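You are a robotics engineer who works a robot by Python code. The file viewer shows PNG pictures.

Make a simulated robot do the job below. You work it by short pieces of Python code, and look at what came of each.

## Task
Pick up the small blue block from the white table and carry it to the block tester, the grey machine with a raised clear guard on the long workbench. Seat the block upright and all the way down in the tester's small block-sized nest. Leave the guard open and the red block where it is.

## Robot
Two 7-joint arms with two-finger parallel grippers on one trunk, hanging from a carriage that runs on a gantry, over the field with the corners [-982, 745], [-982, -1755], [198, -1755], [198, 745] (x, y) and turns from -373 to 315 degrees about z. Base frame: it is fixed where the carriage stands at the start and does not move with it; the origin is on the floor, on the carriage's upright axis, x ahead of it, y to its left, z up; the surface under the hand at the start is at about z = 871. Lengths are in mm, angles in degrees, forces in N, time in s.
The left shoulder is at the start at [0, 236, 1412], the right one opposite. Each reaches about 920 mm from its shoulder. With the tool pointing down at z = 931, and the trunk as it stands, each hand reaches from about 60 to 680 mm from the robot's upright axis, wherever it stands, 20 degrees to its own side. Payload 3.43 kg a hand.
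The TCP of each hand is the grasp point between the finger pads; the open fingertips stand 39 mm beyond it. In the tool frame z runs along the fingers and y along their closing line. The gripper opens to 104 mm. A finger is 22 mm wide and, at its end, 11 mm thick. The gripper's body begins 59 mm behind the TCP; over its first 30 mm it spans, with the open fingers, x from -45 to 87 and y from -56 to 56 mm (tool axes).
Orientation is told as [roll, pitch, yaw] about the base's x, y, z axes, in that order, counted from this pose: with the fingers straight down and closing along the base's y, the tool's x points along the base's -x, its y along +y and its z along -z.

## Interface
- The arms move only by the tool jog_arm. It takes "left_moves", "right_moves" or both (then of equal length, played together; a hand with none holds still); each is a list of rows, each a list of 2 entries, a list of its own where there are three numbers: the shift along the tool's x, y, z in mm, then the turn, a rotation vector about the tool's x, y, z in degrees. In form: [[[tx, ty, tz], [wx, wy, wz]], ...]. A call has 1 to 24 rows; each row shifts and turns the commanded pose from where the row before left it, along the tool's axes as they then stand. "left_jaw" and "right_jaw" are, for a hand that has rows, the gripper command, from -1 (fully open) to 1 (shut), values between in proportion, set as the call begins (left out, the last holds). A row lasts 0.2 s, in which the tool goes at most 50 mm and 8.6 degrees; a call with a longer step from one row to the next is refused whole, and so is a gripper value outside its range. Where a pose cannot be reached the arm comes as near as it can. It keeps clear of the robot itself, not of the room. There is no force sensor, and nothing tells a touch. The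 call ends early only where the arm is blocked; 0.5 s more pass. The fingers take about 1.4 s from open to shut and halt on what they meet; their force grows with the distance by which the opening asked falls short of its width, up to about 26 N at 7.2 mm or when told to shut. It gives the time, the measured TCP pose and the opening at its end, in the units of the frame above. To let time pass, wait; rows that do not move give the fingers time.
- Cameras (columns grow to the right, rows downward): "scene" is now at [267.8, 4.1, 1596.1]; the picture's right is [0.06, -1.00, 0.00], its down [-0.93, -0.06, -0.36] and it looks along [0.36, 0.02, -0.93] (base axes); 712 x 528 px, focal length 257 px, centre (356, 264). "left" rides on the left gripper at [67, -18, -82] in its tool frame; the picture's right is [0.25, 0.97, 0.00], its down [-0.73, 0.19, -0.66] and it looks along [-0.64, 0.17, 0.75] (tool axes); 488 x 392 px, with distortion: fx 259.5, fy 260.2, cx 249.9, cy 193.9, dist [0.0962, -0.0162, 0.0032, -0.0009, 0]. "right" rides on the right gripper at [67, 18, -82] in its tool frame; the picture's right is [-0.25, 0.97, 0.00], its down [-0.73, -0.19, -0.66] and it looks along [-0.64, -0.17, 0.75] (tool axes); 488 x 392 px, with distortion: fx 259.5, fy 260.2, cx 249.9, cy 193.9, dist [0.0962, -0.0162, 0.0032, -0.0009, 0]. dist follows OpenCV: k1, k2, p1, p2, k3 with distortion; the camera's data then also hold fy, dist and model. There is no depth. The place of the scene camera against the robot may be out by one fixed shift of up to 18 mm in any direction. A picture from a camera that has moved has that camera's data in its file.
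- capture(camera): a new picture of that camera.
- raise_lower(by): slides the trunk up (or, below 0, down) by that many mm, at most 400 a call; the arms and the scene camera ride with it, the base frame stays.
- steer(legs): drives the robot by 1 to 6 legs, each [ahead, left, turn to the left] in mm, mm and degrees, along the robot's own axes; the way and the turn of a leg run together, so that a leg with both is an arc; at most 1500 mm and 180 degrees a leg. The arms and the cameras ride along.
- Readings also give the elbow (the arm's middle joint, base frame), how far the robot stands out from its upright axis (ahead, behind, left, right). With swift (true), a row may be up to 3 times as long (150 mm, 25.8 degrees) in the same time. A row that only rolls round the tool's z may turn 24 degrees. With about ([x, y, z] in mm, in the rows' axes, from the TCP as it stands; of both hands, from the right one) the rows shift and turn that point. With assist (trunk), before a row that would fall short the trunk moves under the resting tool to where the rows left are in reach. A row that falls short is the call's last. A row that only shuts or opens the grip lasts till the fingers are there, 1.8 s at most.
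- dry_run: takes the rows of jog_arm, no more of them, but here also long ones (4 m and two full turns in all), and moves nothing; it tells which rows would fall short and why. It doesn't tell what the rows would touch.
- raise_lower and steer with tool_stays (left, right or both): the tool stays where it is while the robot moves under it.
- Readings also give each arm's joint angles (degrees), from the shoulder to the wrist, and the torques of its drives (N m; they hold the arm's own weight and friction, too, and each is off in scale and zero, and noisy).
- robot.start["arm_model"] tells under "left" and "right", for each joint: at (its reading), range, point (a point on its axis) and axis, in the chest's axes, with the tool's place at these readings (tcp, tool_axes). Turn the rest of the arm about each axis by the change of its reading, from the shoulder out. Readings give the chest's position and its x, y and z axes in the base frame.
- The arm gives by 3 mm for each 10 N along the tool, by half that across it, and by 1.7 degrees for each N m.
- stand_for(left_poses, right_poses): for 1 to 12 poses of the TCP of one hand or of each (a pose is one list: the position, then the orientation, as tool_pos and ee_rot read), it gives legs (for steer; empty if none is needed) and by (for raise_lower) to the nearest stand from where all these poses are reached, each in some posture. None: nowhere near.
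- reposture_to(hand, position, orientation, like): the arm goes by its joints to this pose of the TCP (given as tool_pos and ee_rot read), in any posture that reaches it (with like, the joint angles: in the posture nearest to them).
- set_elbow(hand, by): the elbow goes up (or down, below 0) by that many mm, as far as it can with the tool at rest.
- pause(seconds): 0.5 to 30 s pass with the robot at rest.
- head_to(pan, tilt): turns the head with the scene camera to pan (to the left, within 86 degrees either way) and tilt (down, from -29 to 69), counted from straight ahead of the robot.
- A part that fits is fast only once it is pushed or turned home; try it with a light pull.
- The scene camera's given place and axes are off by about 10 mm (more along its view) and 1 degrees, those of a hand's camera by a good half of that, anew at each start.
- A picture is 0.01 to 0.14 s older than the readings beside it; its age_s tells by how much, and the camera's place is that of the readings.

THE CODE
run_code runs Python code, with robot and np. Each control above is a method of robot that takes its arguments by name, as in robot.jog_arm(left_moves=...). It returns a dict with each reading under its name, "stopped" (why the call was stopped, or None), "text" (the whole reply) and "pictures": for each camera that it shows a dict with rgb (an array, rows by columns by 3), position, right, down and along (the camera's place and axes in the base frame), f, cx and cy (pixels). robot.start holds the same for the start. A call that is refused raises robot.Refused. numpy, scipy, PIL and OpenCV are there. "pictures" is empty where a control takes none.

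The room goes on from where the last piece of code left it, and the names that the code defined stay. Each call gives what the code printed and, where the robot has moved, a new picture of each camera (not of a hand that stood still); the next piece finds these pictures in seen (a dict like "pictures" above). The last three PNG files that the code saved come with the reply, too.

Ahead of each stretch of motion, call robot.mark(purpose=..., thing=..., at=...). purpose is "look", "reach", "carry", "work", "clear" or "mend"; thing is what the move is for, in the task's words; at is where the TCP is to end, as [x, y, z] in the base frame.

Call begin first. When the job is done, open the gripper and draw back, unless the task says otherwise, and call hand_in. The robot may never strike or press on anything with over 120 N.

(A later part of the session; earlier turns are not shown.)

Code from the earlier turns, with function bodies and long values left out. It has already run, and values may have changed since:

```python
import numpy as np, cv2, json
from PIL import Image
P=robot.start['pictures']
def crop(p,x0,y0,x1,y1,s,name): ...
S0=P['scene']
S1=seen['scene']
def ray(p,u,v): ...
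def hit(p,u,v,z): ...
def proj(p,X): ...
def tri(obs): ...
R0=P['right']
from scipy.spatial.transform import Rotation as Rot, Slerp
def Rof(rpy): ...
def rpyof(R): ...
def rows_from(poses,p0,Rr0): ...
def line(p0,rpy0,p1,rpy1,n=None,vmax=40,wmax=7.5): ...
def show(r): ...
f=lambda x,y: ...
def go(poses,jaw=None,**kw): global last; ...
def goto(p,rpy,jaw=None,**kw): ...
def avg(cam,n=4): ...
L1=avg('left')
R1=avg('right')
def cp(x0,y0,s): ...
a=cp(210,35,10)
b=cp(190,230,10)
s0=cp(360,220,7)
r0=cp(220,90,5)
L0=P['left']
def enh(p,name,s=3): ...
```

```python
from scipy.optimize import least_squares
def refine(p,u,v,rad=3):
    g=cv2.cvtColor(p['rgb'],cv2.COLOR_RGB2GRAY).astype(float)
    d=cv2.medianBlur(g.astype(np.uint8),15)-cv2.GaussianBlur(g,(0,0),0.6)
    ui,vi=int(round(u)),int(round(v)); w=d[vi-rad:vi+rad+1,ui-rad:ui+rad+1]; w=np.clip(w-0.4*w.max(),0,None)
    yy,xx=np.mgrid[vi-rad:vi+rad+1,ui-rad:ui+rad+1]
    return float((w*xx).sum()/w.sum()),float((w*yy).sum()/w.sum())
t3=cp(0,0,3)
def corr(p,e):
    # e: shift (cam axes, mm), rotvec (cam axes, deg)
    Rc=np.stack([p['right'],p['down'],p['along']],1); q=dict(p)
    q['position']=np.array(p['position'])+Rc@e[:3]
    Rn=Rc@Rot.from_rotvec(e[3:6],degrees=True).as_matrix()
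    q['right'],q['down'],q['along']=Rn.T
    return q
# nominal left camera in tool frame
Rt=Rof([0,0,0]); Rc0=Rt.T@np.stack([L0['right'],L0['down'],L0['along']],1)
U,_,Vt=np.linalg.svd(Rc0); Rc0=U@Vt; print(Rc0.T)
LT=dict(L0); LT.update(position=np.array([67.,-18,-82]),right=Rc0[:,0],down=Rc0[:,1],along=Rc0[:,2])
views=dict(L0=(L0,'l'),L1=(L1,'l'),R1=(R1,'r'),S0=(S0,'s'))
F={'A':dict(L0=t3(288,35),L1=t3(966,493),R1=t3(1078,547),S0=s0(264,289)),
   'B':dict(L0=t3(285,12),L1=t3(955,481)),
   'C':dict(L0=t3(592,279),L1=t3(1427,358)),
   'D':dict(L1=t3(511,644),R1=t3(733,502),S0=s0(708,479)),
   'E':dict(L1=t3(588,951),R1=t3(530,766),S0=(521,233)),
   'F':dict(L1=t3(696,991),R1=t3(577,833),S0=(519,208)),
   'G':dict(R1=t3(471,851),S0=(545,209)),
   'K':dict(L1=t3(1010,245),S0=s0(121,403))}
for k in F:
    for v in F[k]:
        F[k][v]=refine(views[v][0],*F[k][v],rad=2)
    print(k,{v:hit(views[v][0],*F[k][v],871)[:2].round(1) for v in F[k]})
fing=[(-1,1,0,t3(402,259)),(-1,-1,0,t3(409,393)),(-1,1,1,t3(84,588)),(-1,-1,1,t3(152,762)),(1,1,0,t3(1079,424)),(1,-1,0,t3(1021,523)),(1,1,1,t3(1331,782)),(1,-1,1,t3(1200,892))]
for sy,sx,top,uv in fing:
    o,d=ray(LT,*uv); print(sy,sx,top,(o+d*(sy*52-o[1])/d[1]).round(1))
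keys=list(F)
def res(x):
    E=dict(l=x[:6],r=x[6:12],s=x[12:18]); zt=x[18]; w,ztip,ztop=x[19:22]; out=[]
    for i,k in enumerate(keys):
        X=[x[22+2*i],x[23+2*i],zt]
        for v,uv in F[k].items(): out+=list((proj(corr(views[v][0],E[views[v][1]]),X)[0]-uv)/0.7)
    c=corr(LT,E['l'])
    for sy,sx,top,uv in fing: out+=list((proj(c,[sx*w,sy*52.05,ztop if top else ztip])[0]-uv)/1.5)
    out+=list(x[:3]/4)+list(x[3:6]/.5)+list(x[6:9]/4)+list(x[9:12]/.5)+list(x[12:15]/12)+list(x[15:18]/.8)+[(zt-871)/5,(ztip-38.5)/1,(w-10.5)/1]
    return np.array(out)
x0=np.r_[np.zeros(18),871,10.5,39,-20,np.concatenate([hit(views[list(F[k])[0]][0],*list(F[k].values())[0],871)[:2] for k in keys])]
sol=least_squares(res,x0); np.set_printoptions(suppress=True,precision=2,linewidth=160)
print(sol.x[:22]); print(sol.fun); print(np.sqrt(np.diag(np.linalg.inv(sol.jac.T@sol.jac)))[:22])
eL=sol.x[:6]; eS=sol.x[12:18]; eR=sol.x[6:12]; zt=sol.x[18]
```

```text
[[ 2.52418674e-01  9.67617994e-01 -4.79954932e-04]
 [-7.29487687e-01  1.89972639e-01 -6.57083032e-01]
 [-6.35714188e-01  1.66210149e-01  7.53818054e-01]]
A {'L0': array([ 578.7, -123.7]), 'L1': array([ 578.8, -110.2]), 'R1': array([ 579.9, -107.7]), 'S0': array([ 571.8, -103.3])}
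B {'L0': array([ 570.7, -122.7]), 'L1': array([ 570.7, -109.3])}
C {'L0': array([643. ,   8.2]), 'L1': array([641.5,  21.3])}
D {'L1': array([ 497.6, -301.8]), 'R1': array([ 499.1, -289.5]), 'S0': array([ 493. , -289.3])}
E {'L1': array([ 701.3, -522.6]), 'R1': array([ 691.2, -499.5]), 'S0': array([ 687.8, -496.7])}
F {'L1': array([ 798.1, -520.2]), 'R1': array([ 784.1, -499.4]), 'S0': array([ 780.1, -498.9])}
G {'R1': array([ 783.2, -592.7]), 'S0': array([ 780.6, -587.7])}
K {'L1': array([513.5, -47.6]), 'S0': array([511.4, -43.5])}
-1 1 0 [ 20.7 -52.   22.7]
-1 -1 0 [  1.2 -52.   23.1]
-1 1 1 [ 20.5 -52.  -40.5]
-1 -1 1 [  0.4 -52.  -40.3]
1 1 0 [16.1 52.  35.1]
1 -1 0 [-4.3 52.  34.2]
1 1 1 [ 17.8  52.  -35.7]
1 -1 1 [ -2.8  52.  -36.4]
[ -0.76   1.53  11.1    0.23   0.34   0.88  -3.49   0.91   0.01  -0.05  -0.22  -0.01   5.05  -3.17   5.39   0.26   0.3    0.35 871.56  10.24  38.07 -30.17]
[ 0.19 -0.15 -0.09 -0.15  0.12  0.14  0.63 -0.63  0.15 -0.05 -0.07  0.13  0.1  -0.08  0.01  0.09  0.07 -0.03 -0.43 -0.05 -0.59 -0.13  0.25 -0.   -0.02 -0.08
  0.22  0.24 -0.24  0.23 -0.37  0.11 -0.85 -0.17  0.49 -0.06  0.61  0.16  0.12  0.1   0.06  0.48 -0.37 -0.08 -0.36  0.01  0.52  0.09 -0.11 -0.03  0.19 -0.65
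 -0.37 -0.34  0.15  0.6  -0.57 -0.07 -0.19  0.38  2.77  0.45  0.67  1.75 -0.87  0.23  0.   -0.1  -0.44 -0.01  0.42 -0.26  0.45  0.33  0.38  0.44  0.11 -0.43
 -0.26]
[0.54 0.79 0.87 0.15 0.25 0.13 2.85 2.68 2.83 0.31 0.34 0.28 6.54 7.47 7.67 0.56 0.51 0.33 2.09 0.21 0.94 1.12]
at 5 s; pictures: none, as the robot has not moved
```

```python
L1c=corr(L1,eL); R0c=corr(R0,eR); S0c=corr(S0,eS); LTc=corr(LT,eL)
print('cam in tool',LTc['position'])
print('blue bottom back', hit(L1c,*a(313,140),zt), hit(L1c,*a(620,248),zt))
for z in (925,930,935,940):
    print(z,[hit(L1c,*a(*q),z)[:2].round(1) for q in [(312,396),(692,520),(655,608),(290,482)]])
for z in (895,900,905,910,915):
    print(z,[hit(L1c,*a(*q),z)[:2].round(1) for q in [(162,828),(458,918),(183,725),(510,820)]])
print('red')
print(tri([(L1c,*b(298,100)),(R0c,*r0(188,558)),(S0c,*s0(683,297))]))
print(tri([(L1c,*b(185,183)),(R0c,*r0(122,568))]))
print(tri([(L1c,*b(285,300)),(R0c,*r0(195,620))]))
print(tri([(L1c,*b(162,380)),(R0c,*r0(120,632))]))
print(tri([(L1c,*b(530,632)),(R0c,*r0(221,768)),(S0c,*s0(732,138))]))
print(tri([(L1c,*b(395,712)),(R0c,*r0(149,779)),(S0c,*s0(795,145))]))
print(hit(L1c,*b(298,100),zt),hit(L1c,*b(535,232),zt),hit(L1c,*b(185,183),zt))
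for q in [(298,100),(535,232),(285,300),(345,330),(500,440),(530,632),(505,620)]:
    o,d=ray(L1c,*b(*q)); y=hit(L1c,*b(298,100),zt)[1]; print(q,(o+d*(y-o[1])/d[1]))
print('blue from right',hit(R0c,*r0(640,152),zt),tri([(L1c,*a(162,828)),(R0c,*r0(675,203))]),tri([(L1c,*a(458,918)),(R0c,*r0(717,270))]))
```

```text
cam in tool [ 58.64 -16.6  -74.64]
blue bottom back [438.13 -90.25 871.56] [462.19 -78.45 871.56]
925 [array([440.9, -92.4]), array([465.7, -80.2]), array([468.2, -86.1]), array([443.4, -97.6])]
930 [array([439.9, -91.3]), array([464.1, -79.4]), array([466.6, -85.1]), array([442.4, -96.3])]
935 [array([439. , -90.1]), array([462.5, -78.6]), array([464.9, -84.1]), array([441.4, -95. ])]
940 [array([438.1, -89. ]), array([461. , -77.7]), array([463.3, -83.2]), array([440.4, -93.7])]
895 [array([ 460.3, -134.6]), array([ 485.3, -122.8]), array([ 455.8, -126.3]), array([ 482.2, -113.1])]
900 [array([ 459.1, -132.6]), array([ 483.5, -121.2]), array([ 454.6, -124.5]), array([ 480.5, -111.6])]
905 [array([ 457.8, -130.7]), array([ 481.6, -119.5]), array([ 453.5, -122.7]), array([ 478.7, -110.2])]
910 [array([ 456.6, -128.7]), array([ 479.8, -117.8]), array([ 452.3, -121. ]), array([ 477. , -108.7])]
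915 [array([ 455.3, -126.8]), array([ 478. , -116.1]), array([ 451.2, -119.2]), array([ 475.2, -107.3])]
red
(array([ 578.31, -292.11,  872.35]), [0.7, 0.5, 0.8])
(array([ 576.23, -316.24,  873.41]), [0.0, 0.0])
(array([ 576.74, -289.34,  907.01]), [0.4, 0.4])
(array([ 577.09, -316.54,  905.53]), [0.2, 0.2])
(array([ 623.76, -292.71,  934.63]), [0.4, 1.1, 1.2])
(array([ 621.69, -318.02,  935.89]), [0.7, 0.7, 0.8])
[ 578.02 -292.47  871.56] [ 624.09 -292.4   871.56] [ 577.57 -318.31  871.56]
(298, 100) [ 578.02 -292.47  871.56]
(535, 232) [ 624.16 -292.47  871.49]
(285, 300) [ 579.22 -292.47  904.65]
(345, 330) [ 589.63 -292.47  904.53]
(500, 440) [ 618.02 -292.47  909.16]
(530, 632) [ 624.06 -292.47  934.7 ]
(505, 620) [ 619.61 -292.47  934.69]
blue from right [ 458.61 -130.03  871.56] (array([ 457.3 , -130.27,  905.36]), [0.5, 0.5]) (array([ 481.14, -119.17,  905.21]), [0.4, 0.4])
at 5 s; pictures: none, as the robot has not moved
```

```python
robot.mark(purpose="reach", thing="small blue block", at=[456,-96.5,935])
r=goto([455.9,-96.5,935],[0,0,-64.5],jaw=0.0,n=7)
L2=avg('left'); crop(L2,130,40,380,300,4,'a.png')
```

```text
stopped None
t 6.5
left_tool_pos [456.2, -96.7, 933.7]
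left_ee_rot [0.2, -0.1, -64.6]
left_finger_gap 52.5
left_joint angles [-36.2, 14.9, 33.5, 42.4, 144.1, 110.5, 115.7]
left_joint torques [-2.49, 18.07, 17.76, 9.22, 0.31, 0.22, 0.24]
left_elbow [151.1, 124.7, 1180.8]
right_tool_pos [327.5, -234.9, 1142.5]
robot x, y, heading [3.9, -5.8, -0.1]
chest position [-0.4, -0.6, 1414.6]
stands out [517.0, 211.0, 335.0, 307.0]
at 7 s; pictures: scene, left, a.png
```

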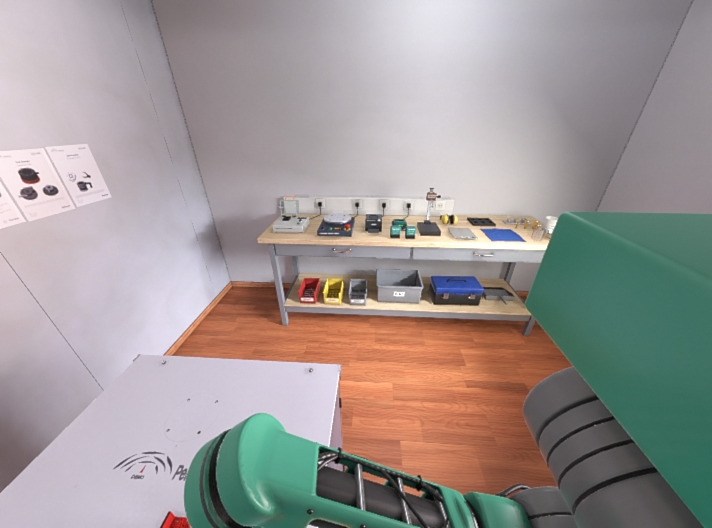

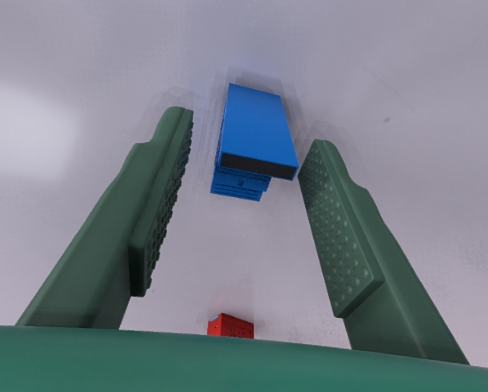

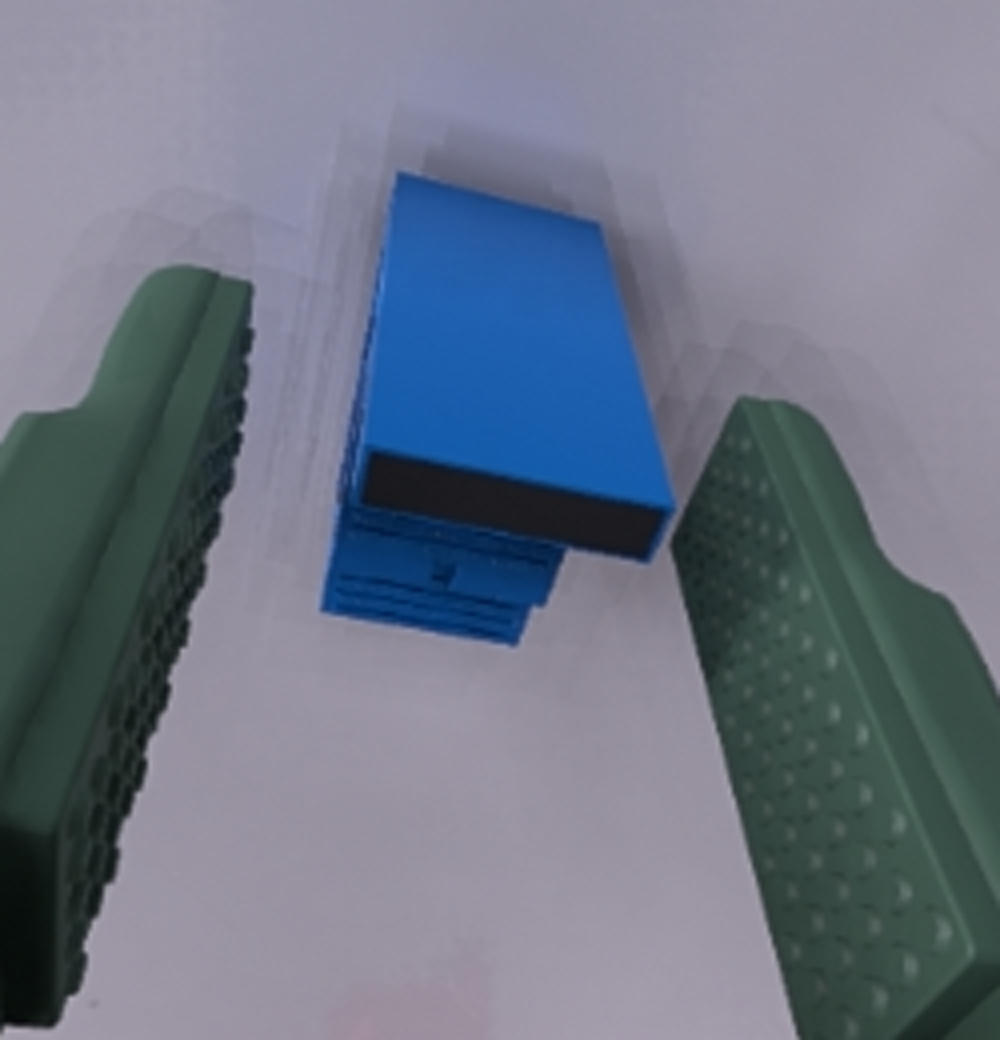

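```python
c2=cp(130,40,4); L2c=corr(L2,eL)
for nm,q1,q2 in [('bbl',(313,140),(398,171)),('bbr',(620,248),(599,222)),('tl',(312,396),(367,446)),('tr',(692,520),(676,507)),('fl',(162,828),(321,611)),('fr',(458,918),(519,646))]:
    print(nm,tri([(L1c,*a(*q1)),(L2c,*c2(*q2))]))
for nm,q,h in [('bbl',(398,171),0),('bbr',(599,222),0),('tl',(367,446),63.5),('tr',(676,507),63.5),('fl',(321,611),33.5),('fr',(519,646),33.5)]:
    print(nm,hit(LTc,*c2(*q),62.5-h),hit(L2c,*c2(*q),zt+h))
for sy,q in [(-1,(252,283)),(1,(742,398)),(1,(672,540)),(1,(975,958))]:
    o,d=ray(LTc,*c2(*q)); print(sy,(o+d*(sy*26.25-o[1])/d[1]).round(1))
```

```text
bbl (array([438.57, -90.71, 868.76]), [0.1, 0.1])
bbr (array([462.29, -78.59, 870.91]), [0.1, 0.1])
tl (array([438.79, -90.24, 934.82]), [0.2, 0.2])
tr (array([462.56, -78.73, 934.7 ]), [0.1, 0.1])
fl (array([ 457.97, -131.23,  903.73]), [0.2, 0.2])
fr (array([ 482.18, -119.92,  903.62]), [0.0, 0.0])
bbl [ 13.63 -13.88  62.5 ] [438.19 -89.89 871.56]
bbr [13.75 12.75 62.5 ] [462.02 -78.52 871.56]
tl [ 12.89 -13.53  -1.  ] [438.48 -90.19 935.06]
tr [13.17 13.31 -1.  ] [462.25 -78.7  935.06]
fl [-31.71 -13.74  29.  ] [ 457.29 -130.24  905.06]
fr [-31.68  13.11  29.  ] [ 481.3  -118.94  905.06]
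-1 [ 13.2 -26.2  22.7]
1 [11.2 26.2 26.7]
1 [-9.2 26.2 27.6]
1 [ 10.9  26.2 -40.2]
at 7 s; pictures: none, as the robot has not moved
```

```python
robot.mark(purpose="reach", thing="small blue block", at=[456,-96.9,918])
r=goto([455.9,-96.9,918],[0,0,-64.5],jaw=0.33,n=3)
L3=avg('left'); crop(L3,130,40,380,300,4,'a.png')
```

```text
stopped None
t 7.6
left_tool_pos [456.7, -98.2, 917.9]
left_ee_rot [-0.4, 0.2, -64.7]
left_finger_gap 34.2
left_joint angles [-36.1, 16.4, 31.2, 41.1, 145.7, 108.0, 116.8]
left_joint torques [-1.77, 18.15, 17.51, 8.26, 0.28, 0.42, 0.18]
left_elbow [154.3, 124.8, 1180.7]
right_tool_pos [327.6, -235.0, 1142.6]
robot x, y, heading [3.9, -5.8, -0.1]
chest position [-0.3, -0.7, 1414.6]
stands out [518.0, 211.0, 335.0, 307.0]
at 8 s; pictures: scene, left, a.png
```

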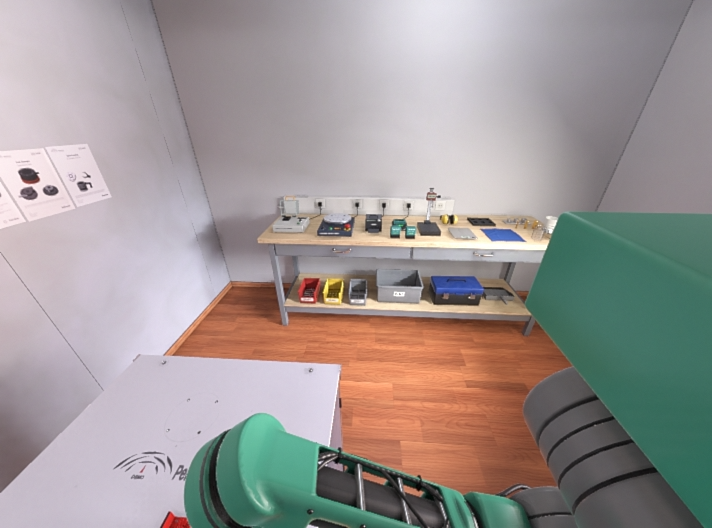

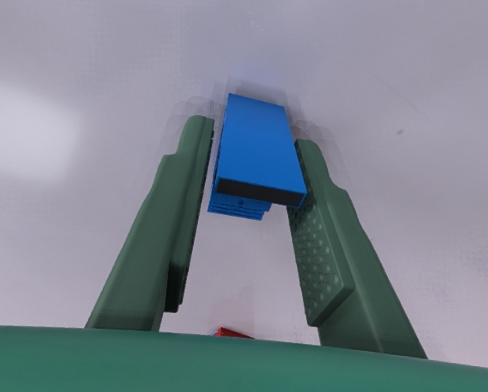

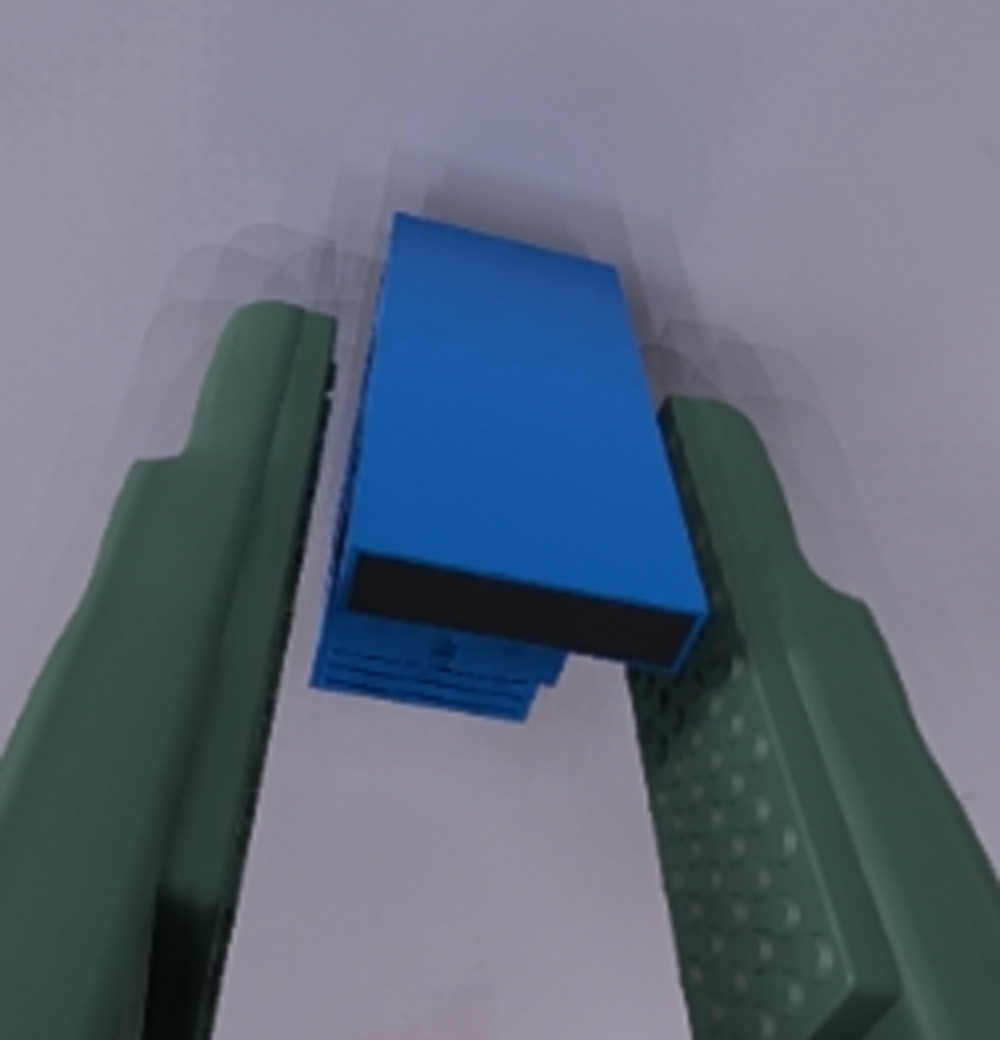

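```python
for q,x in [((336,318),10.24),((667,395),10.24),((858,985),10.24)]:
    o,d=ray(LTc,*c2(*q)); print((o+d*(x-o[0])/d[0]).round(1), (o+d*(np.sign(q[0]-500)*17.6-o[1])/d[1]).round(1))
for q,x in [((252,283),10.24),((742,398),10.24),((975,958),10.24)]:
    o,d=ray(LTc,*c2(*q)); print('prev',(o+d*(x-o[0])/d[0]).round(1))
for nm,q,h in [('bbl',(396,211),0),('bbr',(616,267),0),('tl',(354,545),63.5),('tr',(712,611),63.5),('fl',(309,686),33),('fr',(527,722),33)]:
    print(nm,hit(LTc,*c2(*q),46.5-h))
```

```text
[ 10.2 -18.   25.8] [ 24.6 -17.6  -3.9]
[10.2 17.8 25.5] [10.5 17.6 24.9]
[ 10.2  18.3 -42.7] [ 11.2  17.6 -43.4]
prev [ 10.2 -26.9  29.1]
prev [10.2 27.1 28.7]
prev [ 10.2  26.9 -39.7]
bbl [ 14.59 -13.61  46.5 ]
bbr [14.5  12.97 46.5 ]
tl [ 14.85 -13.69 -17.  ]
tr [ 15.03  12.71 -17.  ]
fl [-30.06 -13.81  13.5 ]
fr [-30.1  13.   13.5]
at 8 s; pictures: none, as the robot has not moved
```

```python
robot.mark(purpose="reach", thing="small blue block", at=[456.7,-98.2,918])
last=robot.jog_arm(left_moves=[[[0,0,0],[0,0,0]]],left_jaw=1.0); show(last)
L4=avg('left',2); crop(L4,130,40,380,300,4,'a.png')
print('gap',last['left_finger_gap'])
if 21<last['left_finger_gap']<28:
    robot.mark(purpose="carry", thing="small blue block", at=[456,-98,1100])
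    r=goto([456,-98,1100],[0,0,-64.5])
    L5=avg('left'); crop(L5,130,40,380,300,4,'b.png')
```

```text
stopped None
t 8.6
left_tool_pos [456.4, -97.8, 917.4]
left_ee_rot [-0.4, 0.2, -64.7]
left_finger_gap 27.1
left_joint angles [-36.1, 16.4, 31.2, 41.1, 145.7, 108.0, 116.8]
left_joint torques [-2.83, 18.32, 17.82, 8.31, 0.32, 0.37, 0.32]
left_elbow [154.3, 124.8, 1180.7]
right_tool_pos [327.7, -235.1, 1142.6]
robot x, y, heading [3.9, -5.8, -0.1]
chest position [-0.3, -0.7, 1414.6]
stands out [518.0, 211.0, 335.0, 307.0]
gap 27.1
stopped None
t 10.3
left_tool_pos [454.0, -96.0, 1101.6]
left_ee_rot [0.0, 0.0, -64.2]
left_finger_gap 27.1
left_joint angles [-36.2, 11.5, 53.4, 44.4, 125.5, 140.6, 97.6]
left_joint torques [-2.13, 18.49, 18.53, 8.77, 0.32, 0.16, 0.29]
left_elbow [155.8, 120.5, 1225.8]
right_tool_pos [327.7, -235.0, 1142.6]
robot x, y, heading [3.9, -5.8, -0.1]
chest position [0.4, 0.6, 1419.8]
stands out [515.0, 210.0, 335.0, 307.0]
at 10 s; pictures: scene, left, a.png, b.png
```

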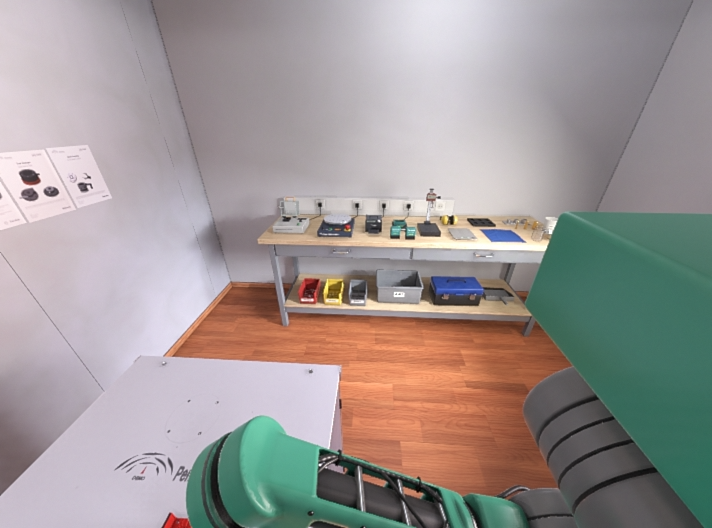

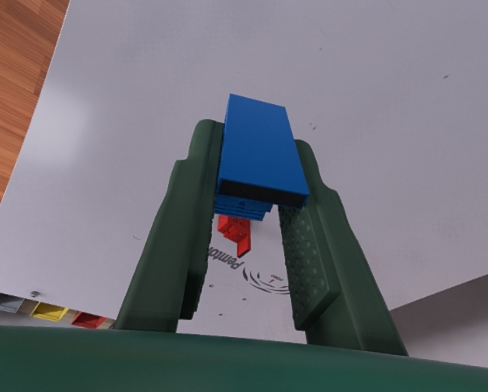

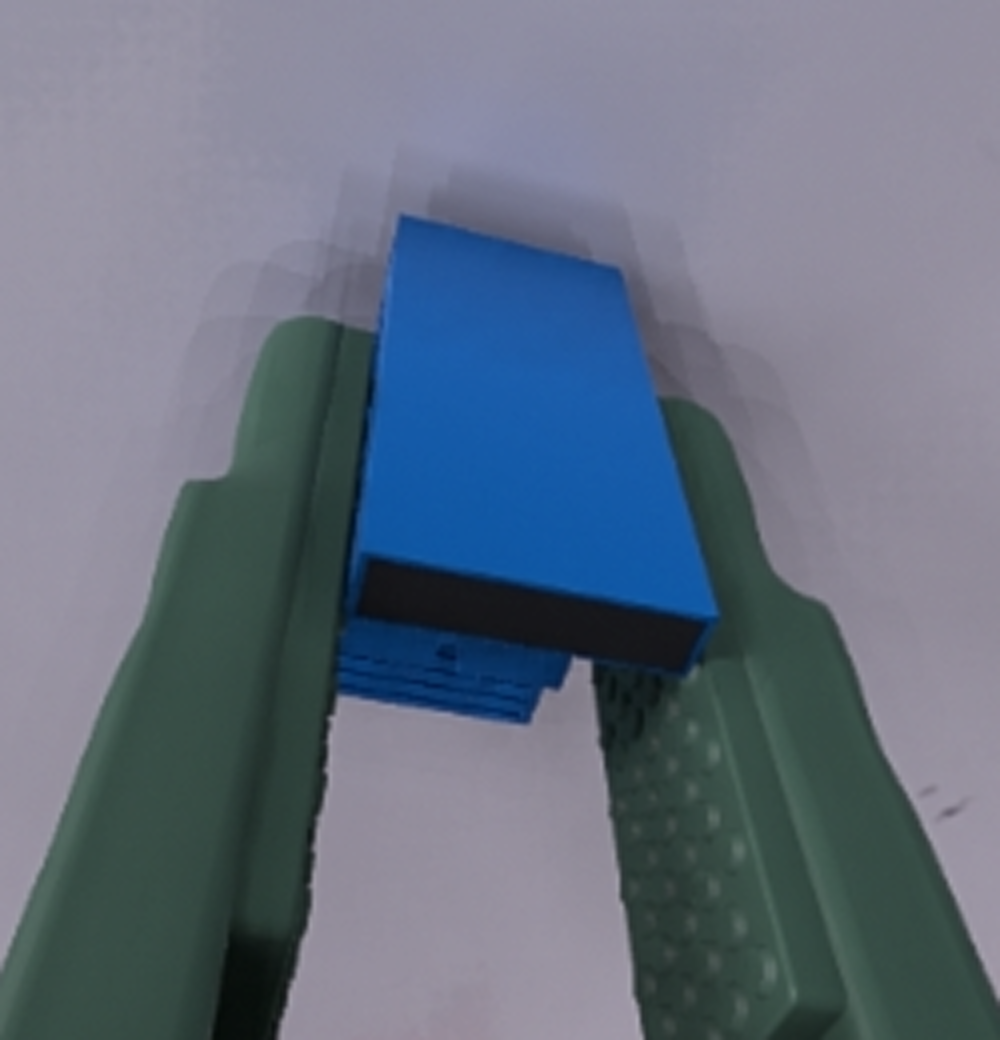

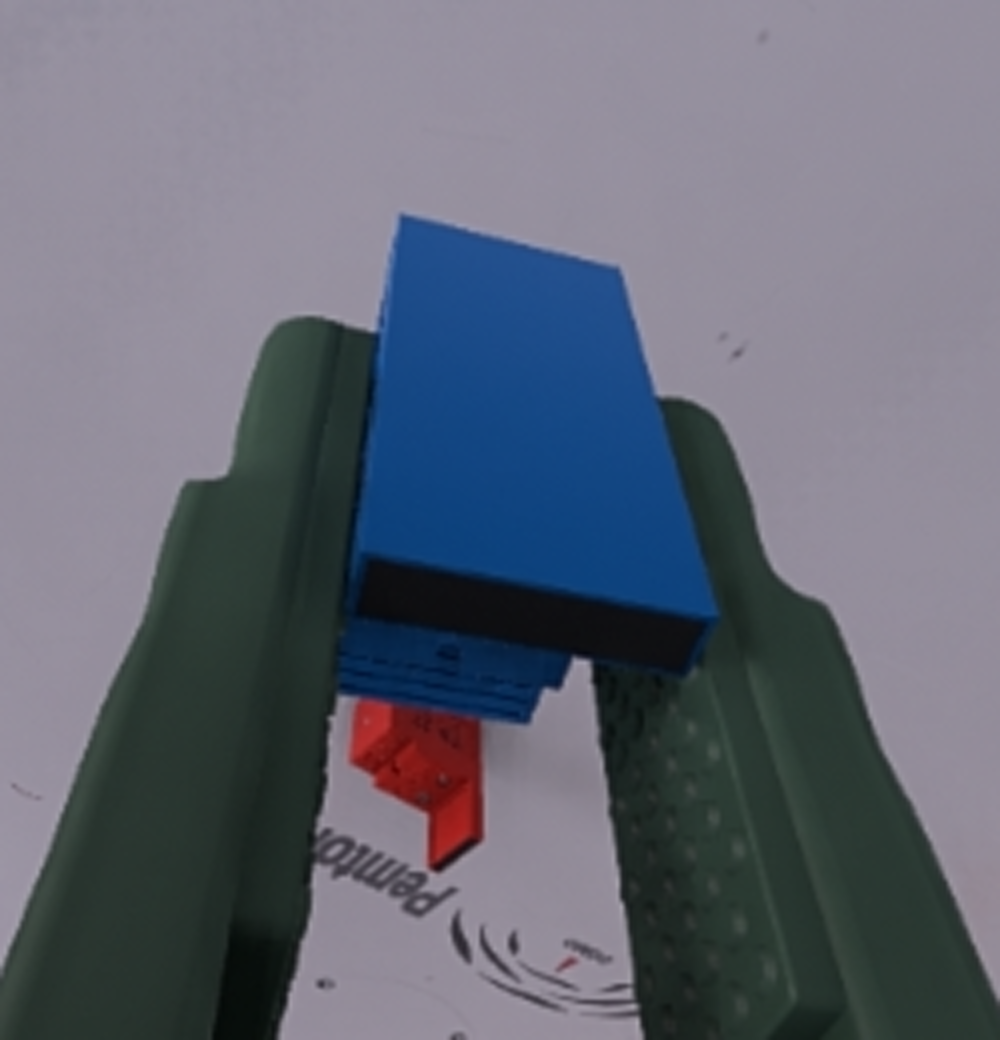

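```python
S1c=corr(S1,eS); s1=cp(250,175,8)
print('legs',hit(S1c,285,324,0),hit(S1c,527,334,0),hit(S1c,231,286,0))
for z in (830,850,870):
    print(z,'corner',hit(S1c,*s1(60,508),z),'tester front',hit(S1c,*s1(186,455),z),hit(S1c,*s1(428,458),z),'nest',hit(S1c,*s1(290,350),z+70),'gauge',hit(S1c,430,234,z))
for yaw in (-90,0):
    try: print(yaw,robot.stand_for(left_poses=[[880,-2030,980,0,0,yaw],[880,-2030,1080,0,0,yaw]]))
    except Exception as e: print(e)
```

```text
legs [  980.99 -1873.79     0.  ] [-1187.21 -1881.21     0.  ] [ 1782.6  -2444.32     0.  ]
830 corner [ 1112.66 -1949.4    830.  ] tester front [ 1034.56 -2090.82   830.  ] [  778.17 -2097.54   830.  ] nest [  953.88 -2222.92   900.  ] gauge [ -272.71 -2112.14   830.  ]
850 corner [ 1090.82 -1905.56   850.  ] tester front [ 1014.6  -2043.58   850.  ] [  764.37 -2050.14   850.  ] nest [  934.2  -2167.87   920.  ] gauge [ -261.26 -2064.39   850.  ]
870 corner [ 1068.98 -1861.72   870.  ] tester front [  994.63 -1996.34   870.  ] [  750.57 -2002.73   870.  ] nest [  914.52 -2112.82   940.  ] gauge [ -249.8  -2016.63   870.  ]
-90 {'stopped': None, 'text': 'legs: None\nby: None', 'legs': None, 'by': None, 'pictures': {}}
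0 {'stopped': None, 'text': 'legs: None\nby: None', 'legs': None, 'by': None, 'pictures': {}}
at 10 s; pictures: scene
```

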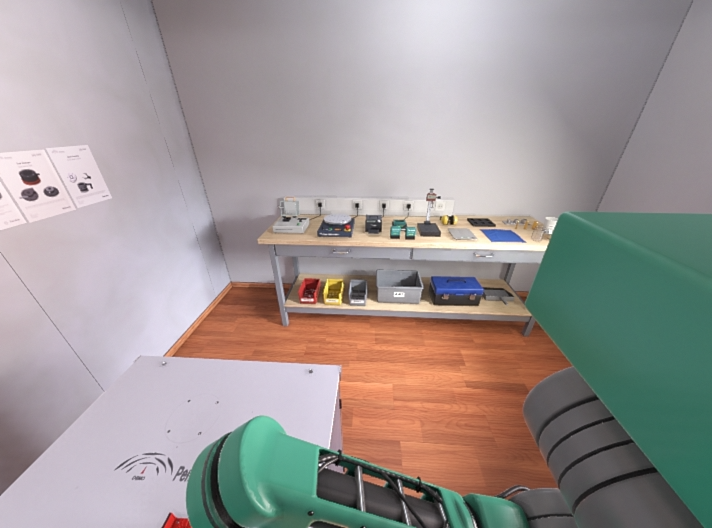

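```python
robot.mark(purpose="carry", thing="small blue block", at=[90,-1850,1101])
last=robot.steer(legs=[[285,0,-90],[1210,0,0]]); show(last)
last=robot.head_to(pan=45,tilt=42); show(last)
```

```text
stopped None
t 20.2
left_tool_pos [46.4, -1818.3, 1100.8]
left_ee_rot [0.1, -0.2, -155.5]
left_finger_gap 27.1
left_joint angles [-36.2, 11.3, 53.4, 44.6, 125.5, 140.6, 97.6]
left_joint torques [-2.39, 18.21, 18.39, 8.33, 0.18, 0.19, 0.26]
left_elbow [271.1, -1527.1, 1226.7]
right_tool_pos [-89.4, -1689.6, 1143.4]
robot x, y, heading [155.7, -1366.3, -91.0]
chest position [154.2, -1367.3, 1420.3]
stands out [514.0, 210.0, 335.0, 307.0]
stopped None
t 22.8
left_tool_pos [46.4, -1819.3, 1101.2]
left_ee_rot [0.1, -0.2, -155.5]
left_finger_gap 27.1
left_joint angles [-36.2, 11.3, 53.4, 44.6, 125.5, 140.6, 97.6]
left_joint torques [-2.53, 18.04, 19.29, 8.35, 0.24, 0.29, 0.34]
left_elbow [271.1, -1528.3, 1227.7]
right_tool_pos [-89.2, -1688.6, 1143.0]
robot x, y, heading [155.7, -1366.6, -91.0]
chest position [154.2, -1367.8, 1420.3]
stands out [515.0, 210.0, 335.0, 307.0]
at 23 s; pictures: scene, right, left
```

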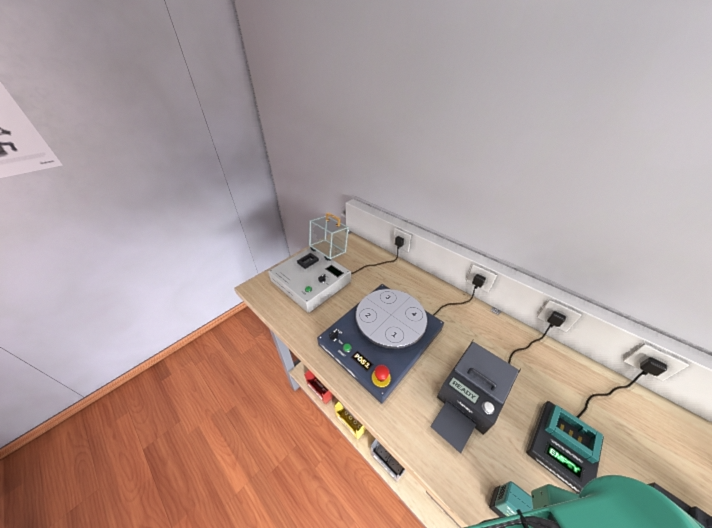

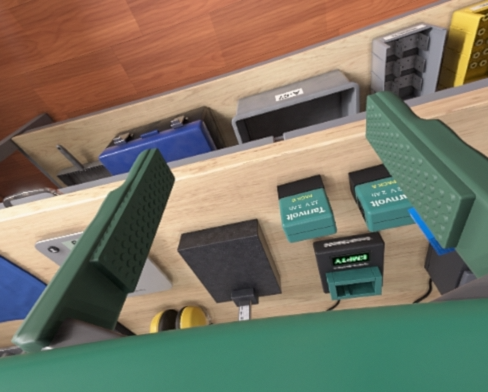

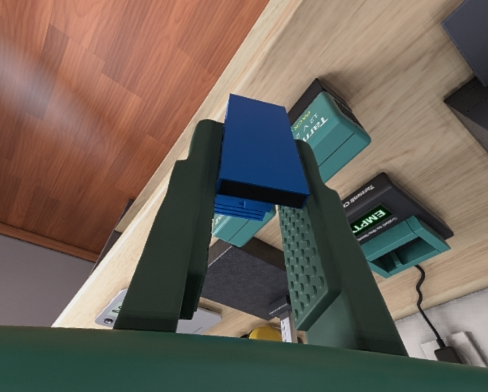

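```python
S2=avg('scene',6); L6=seen['left']; R6=seen['right']
print({a:b for a,b in S2.items() if a!='rgb'})
crop(S2,255,200,375,320,9,'a.png')
Image.fromarray(cv2.resize(S2['rgb'],None,fx=2,fy=2,interpolation=cv2.INTER_CUBIC)).save('b.png')
Image.fromarray(cv2.resize(S1['rgb'][170:270,240:480],None,fx=6,fy=6,interpolation=cv2.INTER_CUBIC)).save('c.png')
```

```text
{'position': array([  223.6, -1646.2,  1646.2]), 'right': array([-0.72, -0.69,  0.  ]), 'down': array([-0.46,  0.49, -0.74]), 'along': array([ 0.51, -0.54, -0.67]), 'f': 257.2, 'cx': 356.0, 'cy': 264.0, 'age_s': 0.047}
at 23 s; pictures: a.png, b.png, c.png
```

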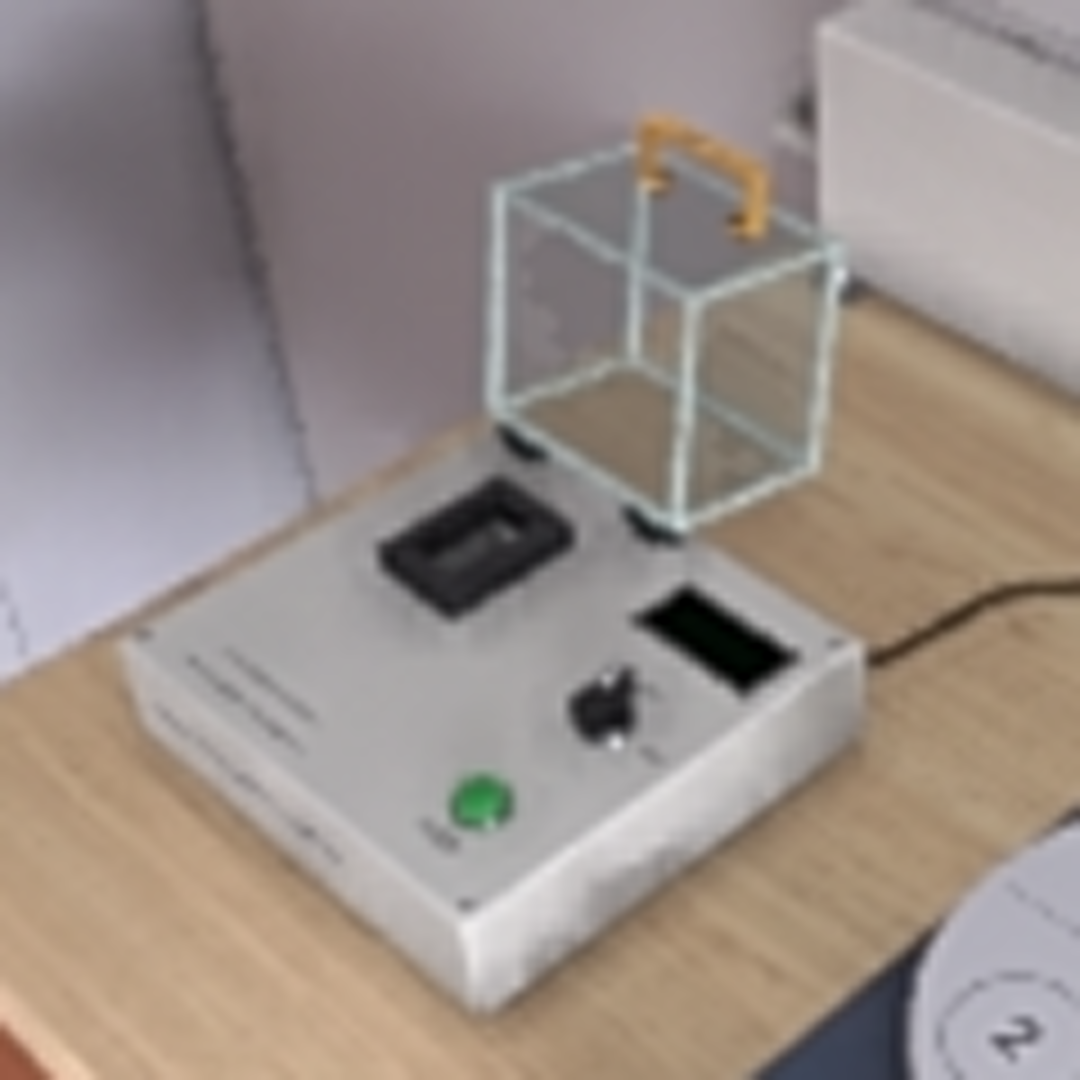

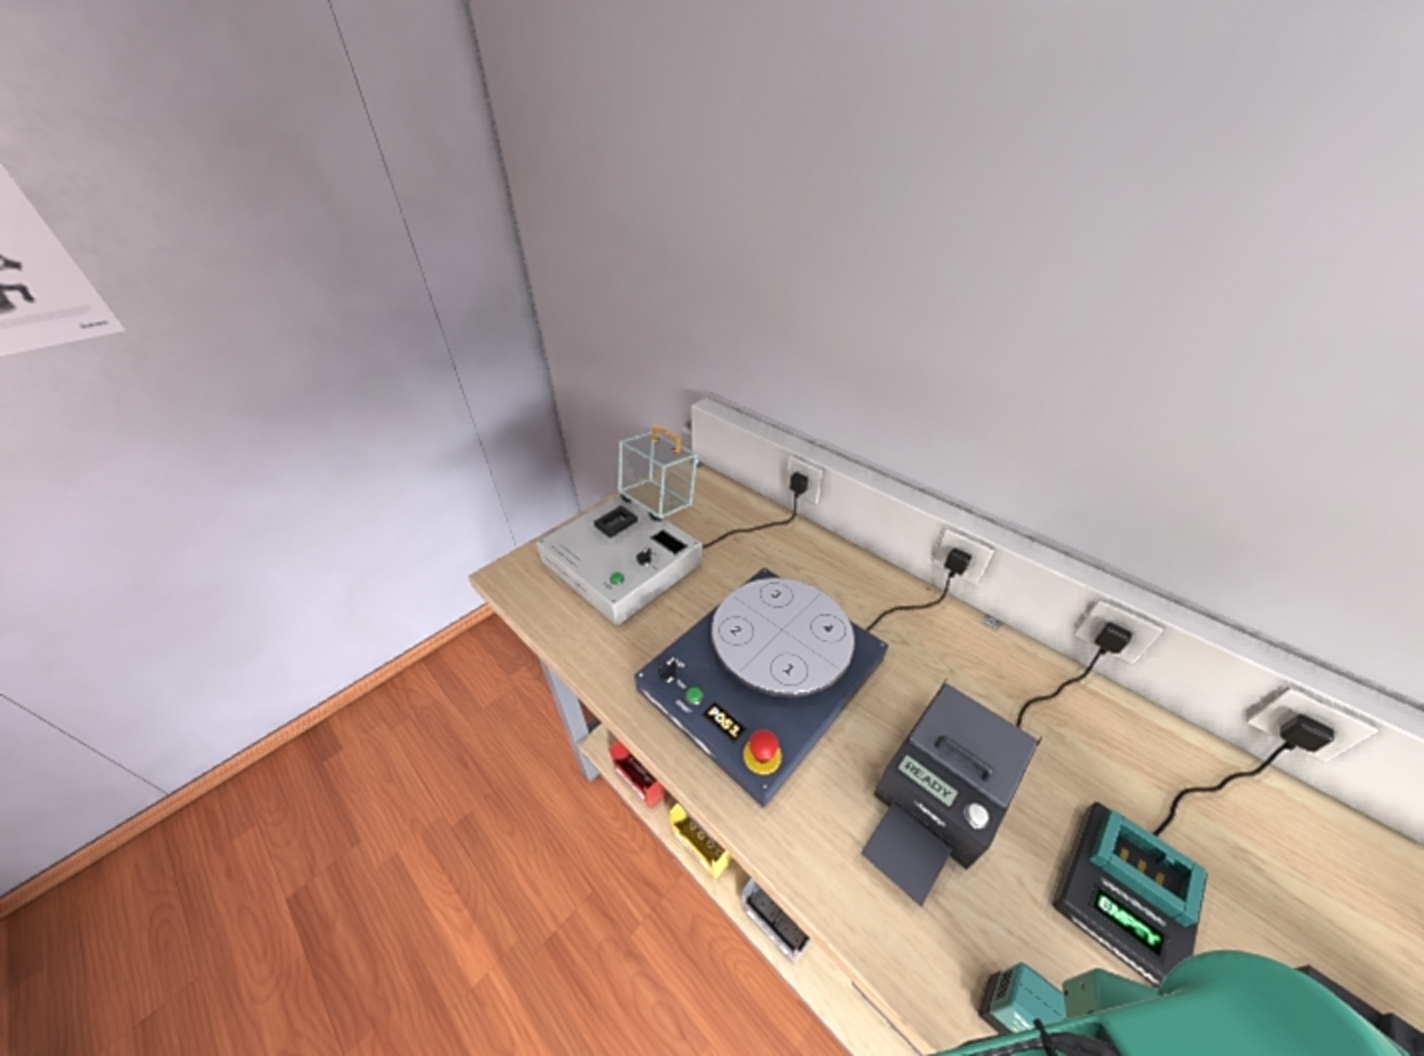

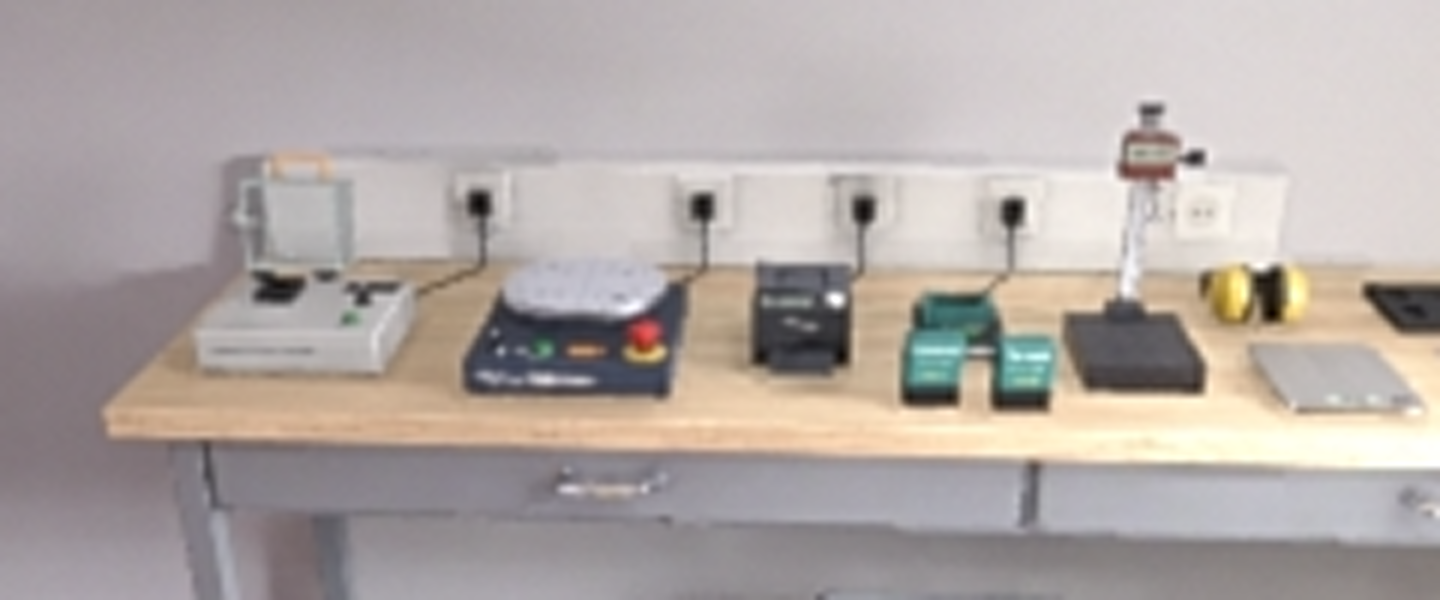

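```python
S2c=corr(S2,eS); s2=cp(255,200,9); s2b=cp(0,0,2); s1b=cp(240,170,6)
pairs=dict(benchcorner=(s1(60,508),s2b(470,576)),green=(s1(386,385),s2(482,800)),topFL=(s1(182,402),s2(122,640)),topFR=(s1(418,402),s2(462,922)),botFR=(s1(428,458),s2(480,1012)),topBR=(s1(472,338),s2(865,645)),
 nest=(s1(293,347),s2(476,538)),gTL=(s1(246,204),s2(502,190)),gTR=(s1(378,204),s2(692,297)),handle=(s1(322,168),s2(712,148)),hingeR=(s1(355,327),s2(655,528)),plug=(s1(560,228),s2b(799,483)),estop=(s1(780,403),s2b(763,744)),
 printer=(s1b(835,298),s2b(977,815)),plug4=(s1b(1012,211),s2b(1312,735)))
T={}
for k,(u,v) in pairs.items():
    T[k],e=tri([(S1c,*u),(S2c,*v)]); print(k,T[k].round(0),e)
zz=T['topFR'][2]
for q in [(122,640),(462,922),(865,645)]: print(hit(S2c,*s2(*q),zz))
for q in [(378,548),(448,598),(575,528),(498,478)]: print('nest',hit(S2c,*s2(*q),zz+18))
for q in [(515,442),(655,528)]: print('hinge',hit(S2c,*s2(*q),zz+5))
for z in (1080,1150,1250): print('gauge top',hit(S1c,*s1b(1152,105),z),hit(S1c,*s1b(1204,157),z-50))
print('gauge col base',hit(S1c,*s1b(1127,318),T['benchcorner'][2]+40))
```

```text
benchcorner [ 1058. -1836.   885.] [3.7, 3.7]
green [  787. -2002.   949.] [4.3, 4.3]
topFL [  976. -1955.   947.] [6.0, 6.0]
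topFR [  743. -1956.   949.] [3.6, 3.6]
botFR [  741. -1956.   893.] [5.5, 5.5]
topBR [  746. -2184.   935.] [5.7, 5.7]
nest [  911. -2100.   952.] [6.3, 6.3]
gTL [  966. -2179.  1077.] [6.0, 6.0]
gTR [  828. -2171.  1084.] [9.9, 9.9]
handle [  904. -2250.  1095.] [4.2, 4.2]
hingeR [  862. -2163.   951.] [3.4, 3.4]
plug [  692. -2427.   981.] [3.2, 3.2]
estop [  393. -1937.   962.] [3.3, 3.3]
printer [  151. -2041.   974.] [1.1, 1.1]
plug4 [ -126. -2437.   978.] [9.2, 9.2]
[  982.34 -1955.6    949.38]
[  747.89 -1957.05   949.38]
[  742.22 -2175.58   949.38]
nest [  931.25 -2059.05   967.38]
nest [  882.14 -2059.55   967.38]
nest [  877.49 -2128.04   967.38]
nest [  930.59 -2127.05   967.38]
hinge [  959.46 -2159.07   954.38]
hinge [  863.19 -2162.2    954.38]
gauge top [ -354.71 -2669.14  1080.  ] [ -418.01 -2548.17  1030.  ]
gauge top [ -287.52 -2363.22  1150.  ] [ -349.13 -2279.85  1100.  ]
gauge top [ -191.53 -1926.19  1250.  ] [ -250.71 -1896.53  1200.  ]
gauge col base [ -240.8  -2120.99   924.6 ]
at 23 s; pictures: none, as the robot has not moved
```

```python
print(robot.stand_for(left_poses=[[906,-2086,985,0,0,-90],[906,-2030,1080,0,0,-90]])['text'])
M=robot.start['arm_model']['left']
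def fk(q):
    R=np.eye(3);t=np.zeros(3);pts=[]
    for i in range(7):
        p=np.array(M['point'][i]);ax=np.array(M['axis'][i]);ax=ax/np.linalg.norm(ax)
        pts.append(R@p+t)
        Ri=Rot.from_rotvec(ax*(q[i]-M['at'][i]),degrees=True).as_matrix()
        t=t+R@(p-Ri@p);R=R@Ri
    return R@np.array(M['tcp'])+t,R@np.array(M['tool_axes']).T,pts
lo,hi=np.array(M['range']).T
def ik(p,yaw,chest,head,q0):
    Rh=Rot.from_euler('z',head,degrees=True).as_matrix(); pl=Rh.T@(np.array(p)-chest); Rl=Rh.T@Rof([0,0,yaw])
    def f(q):
        a_,B,_=fk(q); return np.r_[a_-pl,Rot.from_matrix(B.T@Rl).as_rotvec(degrees=True)*5,(q-q0)*.01]
    s=least_squares(f,np.clip(q0,lo+.1,hi-.1),bounds=(lo,hi)); return s.x,np.abs(s.fun[:6]).max()
q0=np.array(last['left_joint angles'])
for ch,hd in [([195,-1750,1420],-90),([195,-1750,1420],-85),([195,-1750,1350],-90),([195,-1700,1420],-90)]:
    for p in ([906,-2030,1080],[906,-2086,985]):
        q,e=ik(p,-90,np.array(ch),hd,q0); print(ch,hd,p,q.round(0),round(e,1))
```

```text
legs: [[383.0, 50.4, 0.0], [0.0, 0.0, -15.0]]
by: -100.0
[195, -1750, 1420] -90 [906, -2030, 1080] [ 59.   7.  57.  43. 129. 136.  69.] 0.0
[195, -1750, 1420] -90 [906, -2086, 985] [ 55.  17.  39.  39. 141. 116.  86.] 0.0
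[195, -1750, 1420] -85 [906, -2030, 1080] [ 53.  10.  55.  41. 130. 135.  72.] 0.0
[195, -1750, 1420] -85 [906, -2086, 985] [ 48.  22.  35.  36. 142. 114.  89.] 0.0
[195, -1750, 1350] -90 [906, -2030, 1080] [ 59.   8.  69.  35. 122. 146.  62.] 0.0
[195, -1750, 1350] -90 [906, -2086, 985] [ 55.  16.  47.  40. 134. 128.  79.] 0.0
[195, -1700, 1420] -90 [906, -2030, 1080] [ 55.  15.  51.  39. 131. 133.  76.] 0.0
[195, -1700, 1420] -90 [906, -2086, 985] [ 51.  28.  31.  33. 144. 112.  93.] 0.0
at 23 s; pictures: scene
```

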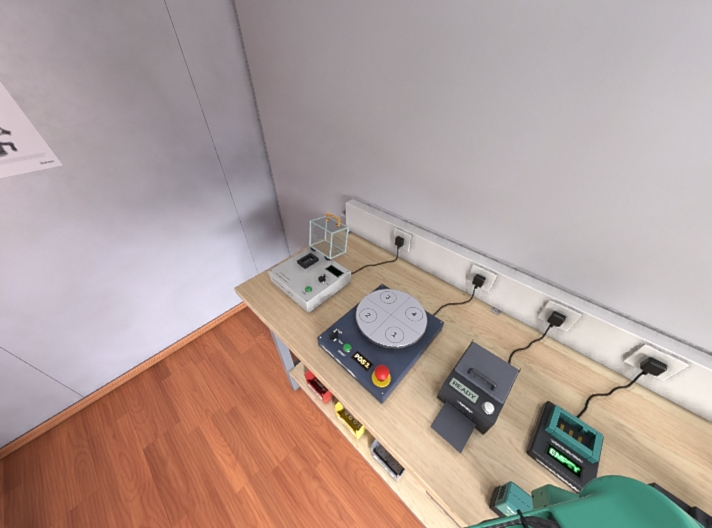

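```python
robot.mark(purpose="carry", thing="small blue block", at=[100,-2195,1101])
last=robot.steer(legs=[[375,37,2]]); show(last)
S3=avg('scene',6); S3c=corr(S3,eS)
u,v=proj(S3c,[870,-2080,980])[0]; x0,y0=int(u)-70,int(v)-70; print(x0,y0)
crop(S3,x0,y0,x0+140,y0+140,8,'a.png'); s3=cp(x0,y0,8)
```

```text
stopped None
t 25.4
left_tool_pos [95.6, -2202.1, 1101.1]
left_ee_rot [0.1, -0.1, -153.7]
left_finger_gap 27.1
left_joint angles [-36.2, 11.3, 53.4, 44.6, 125.5, 140.6, 97.6]
left_joint torques [-2.23, 18.21, 18.31, 8.25, 0.27, 0.46, 0.29]
left_elbow [311.3, -1903.7, 1227.8]
right_tool_pos [-44.9, -2075.4, 1143.8]
robot x, y, heading [187.6, -1747.9, -89.3]
chest position [187.3, -1747.1, 1420.1]
stands out [515.0, 210.0, 335.0, 307.0]
158 255
at 25 s; pictures: scene, right, left, a.png
```

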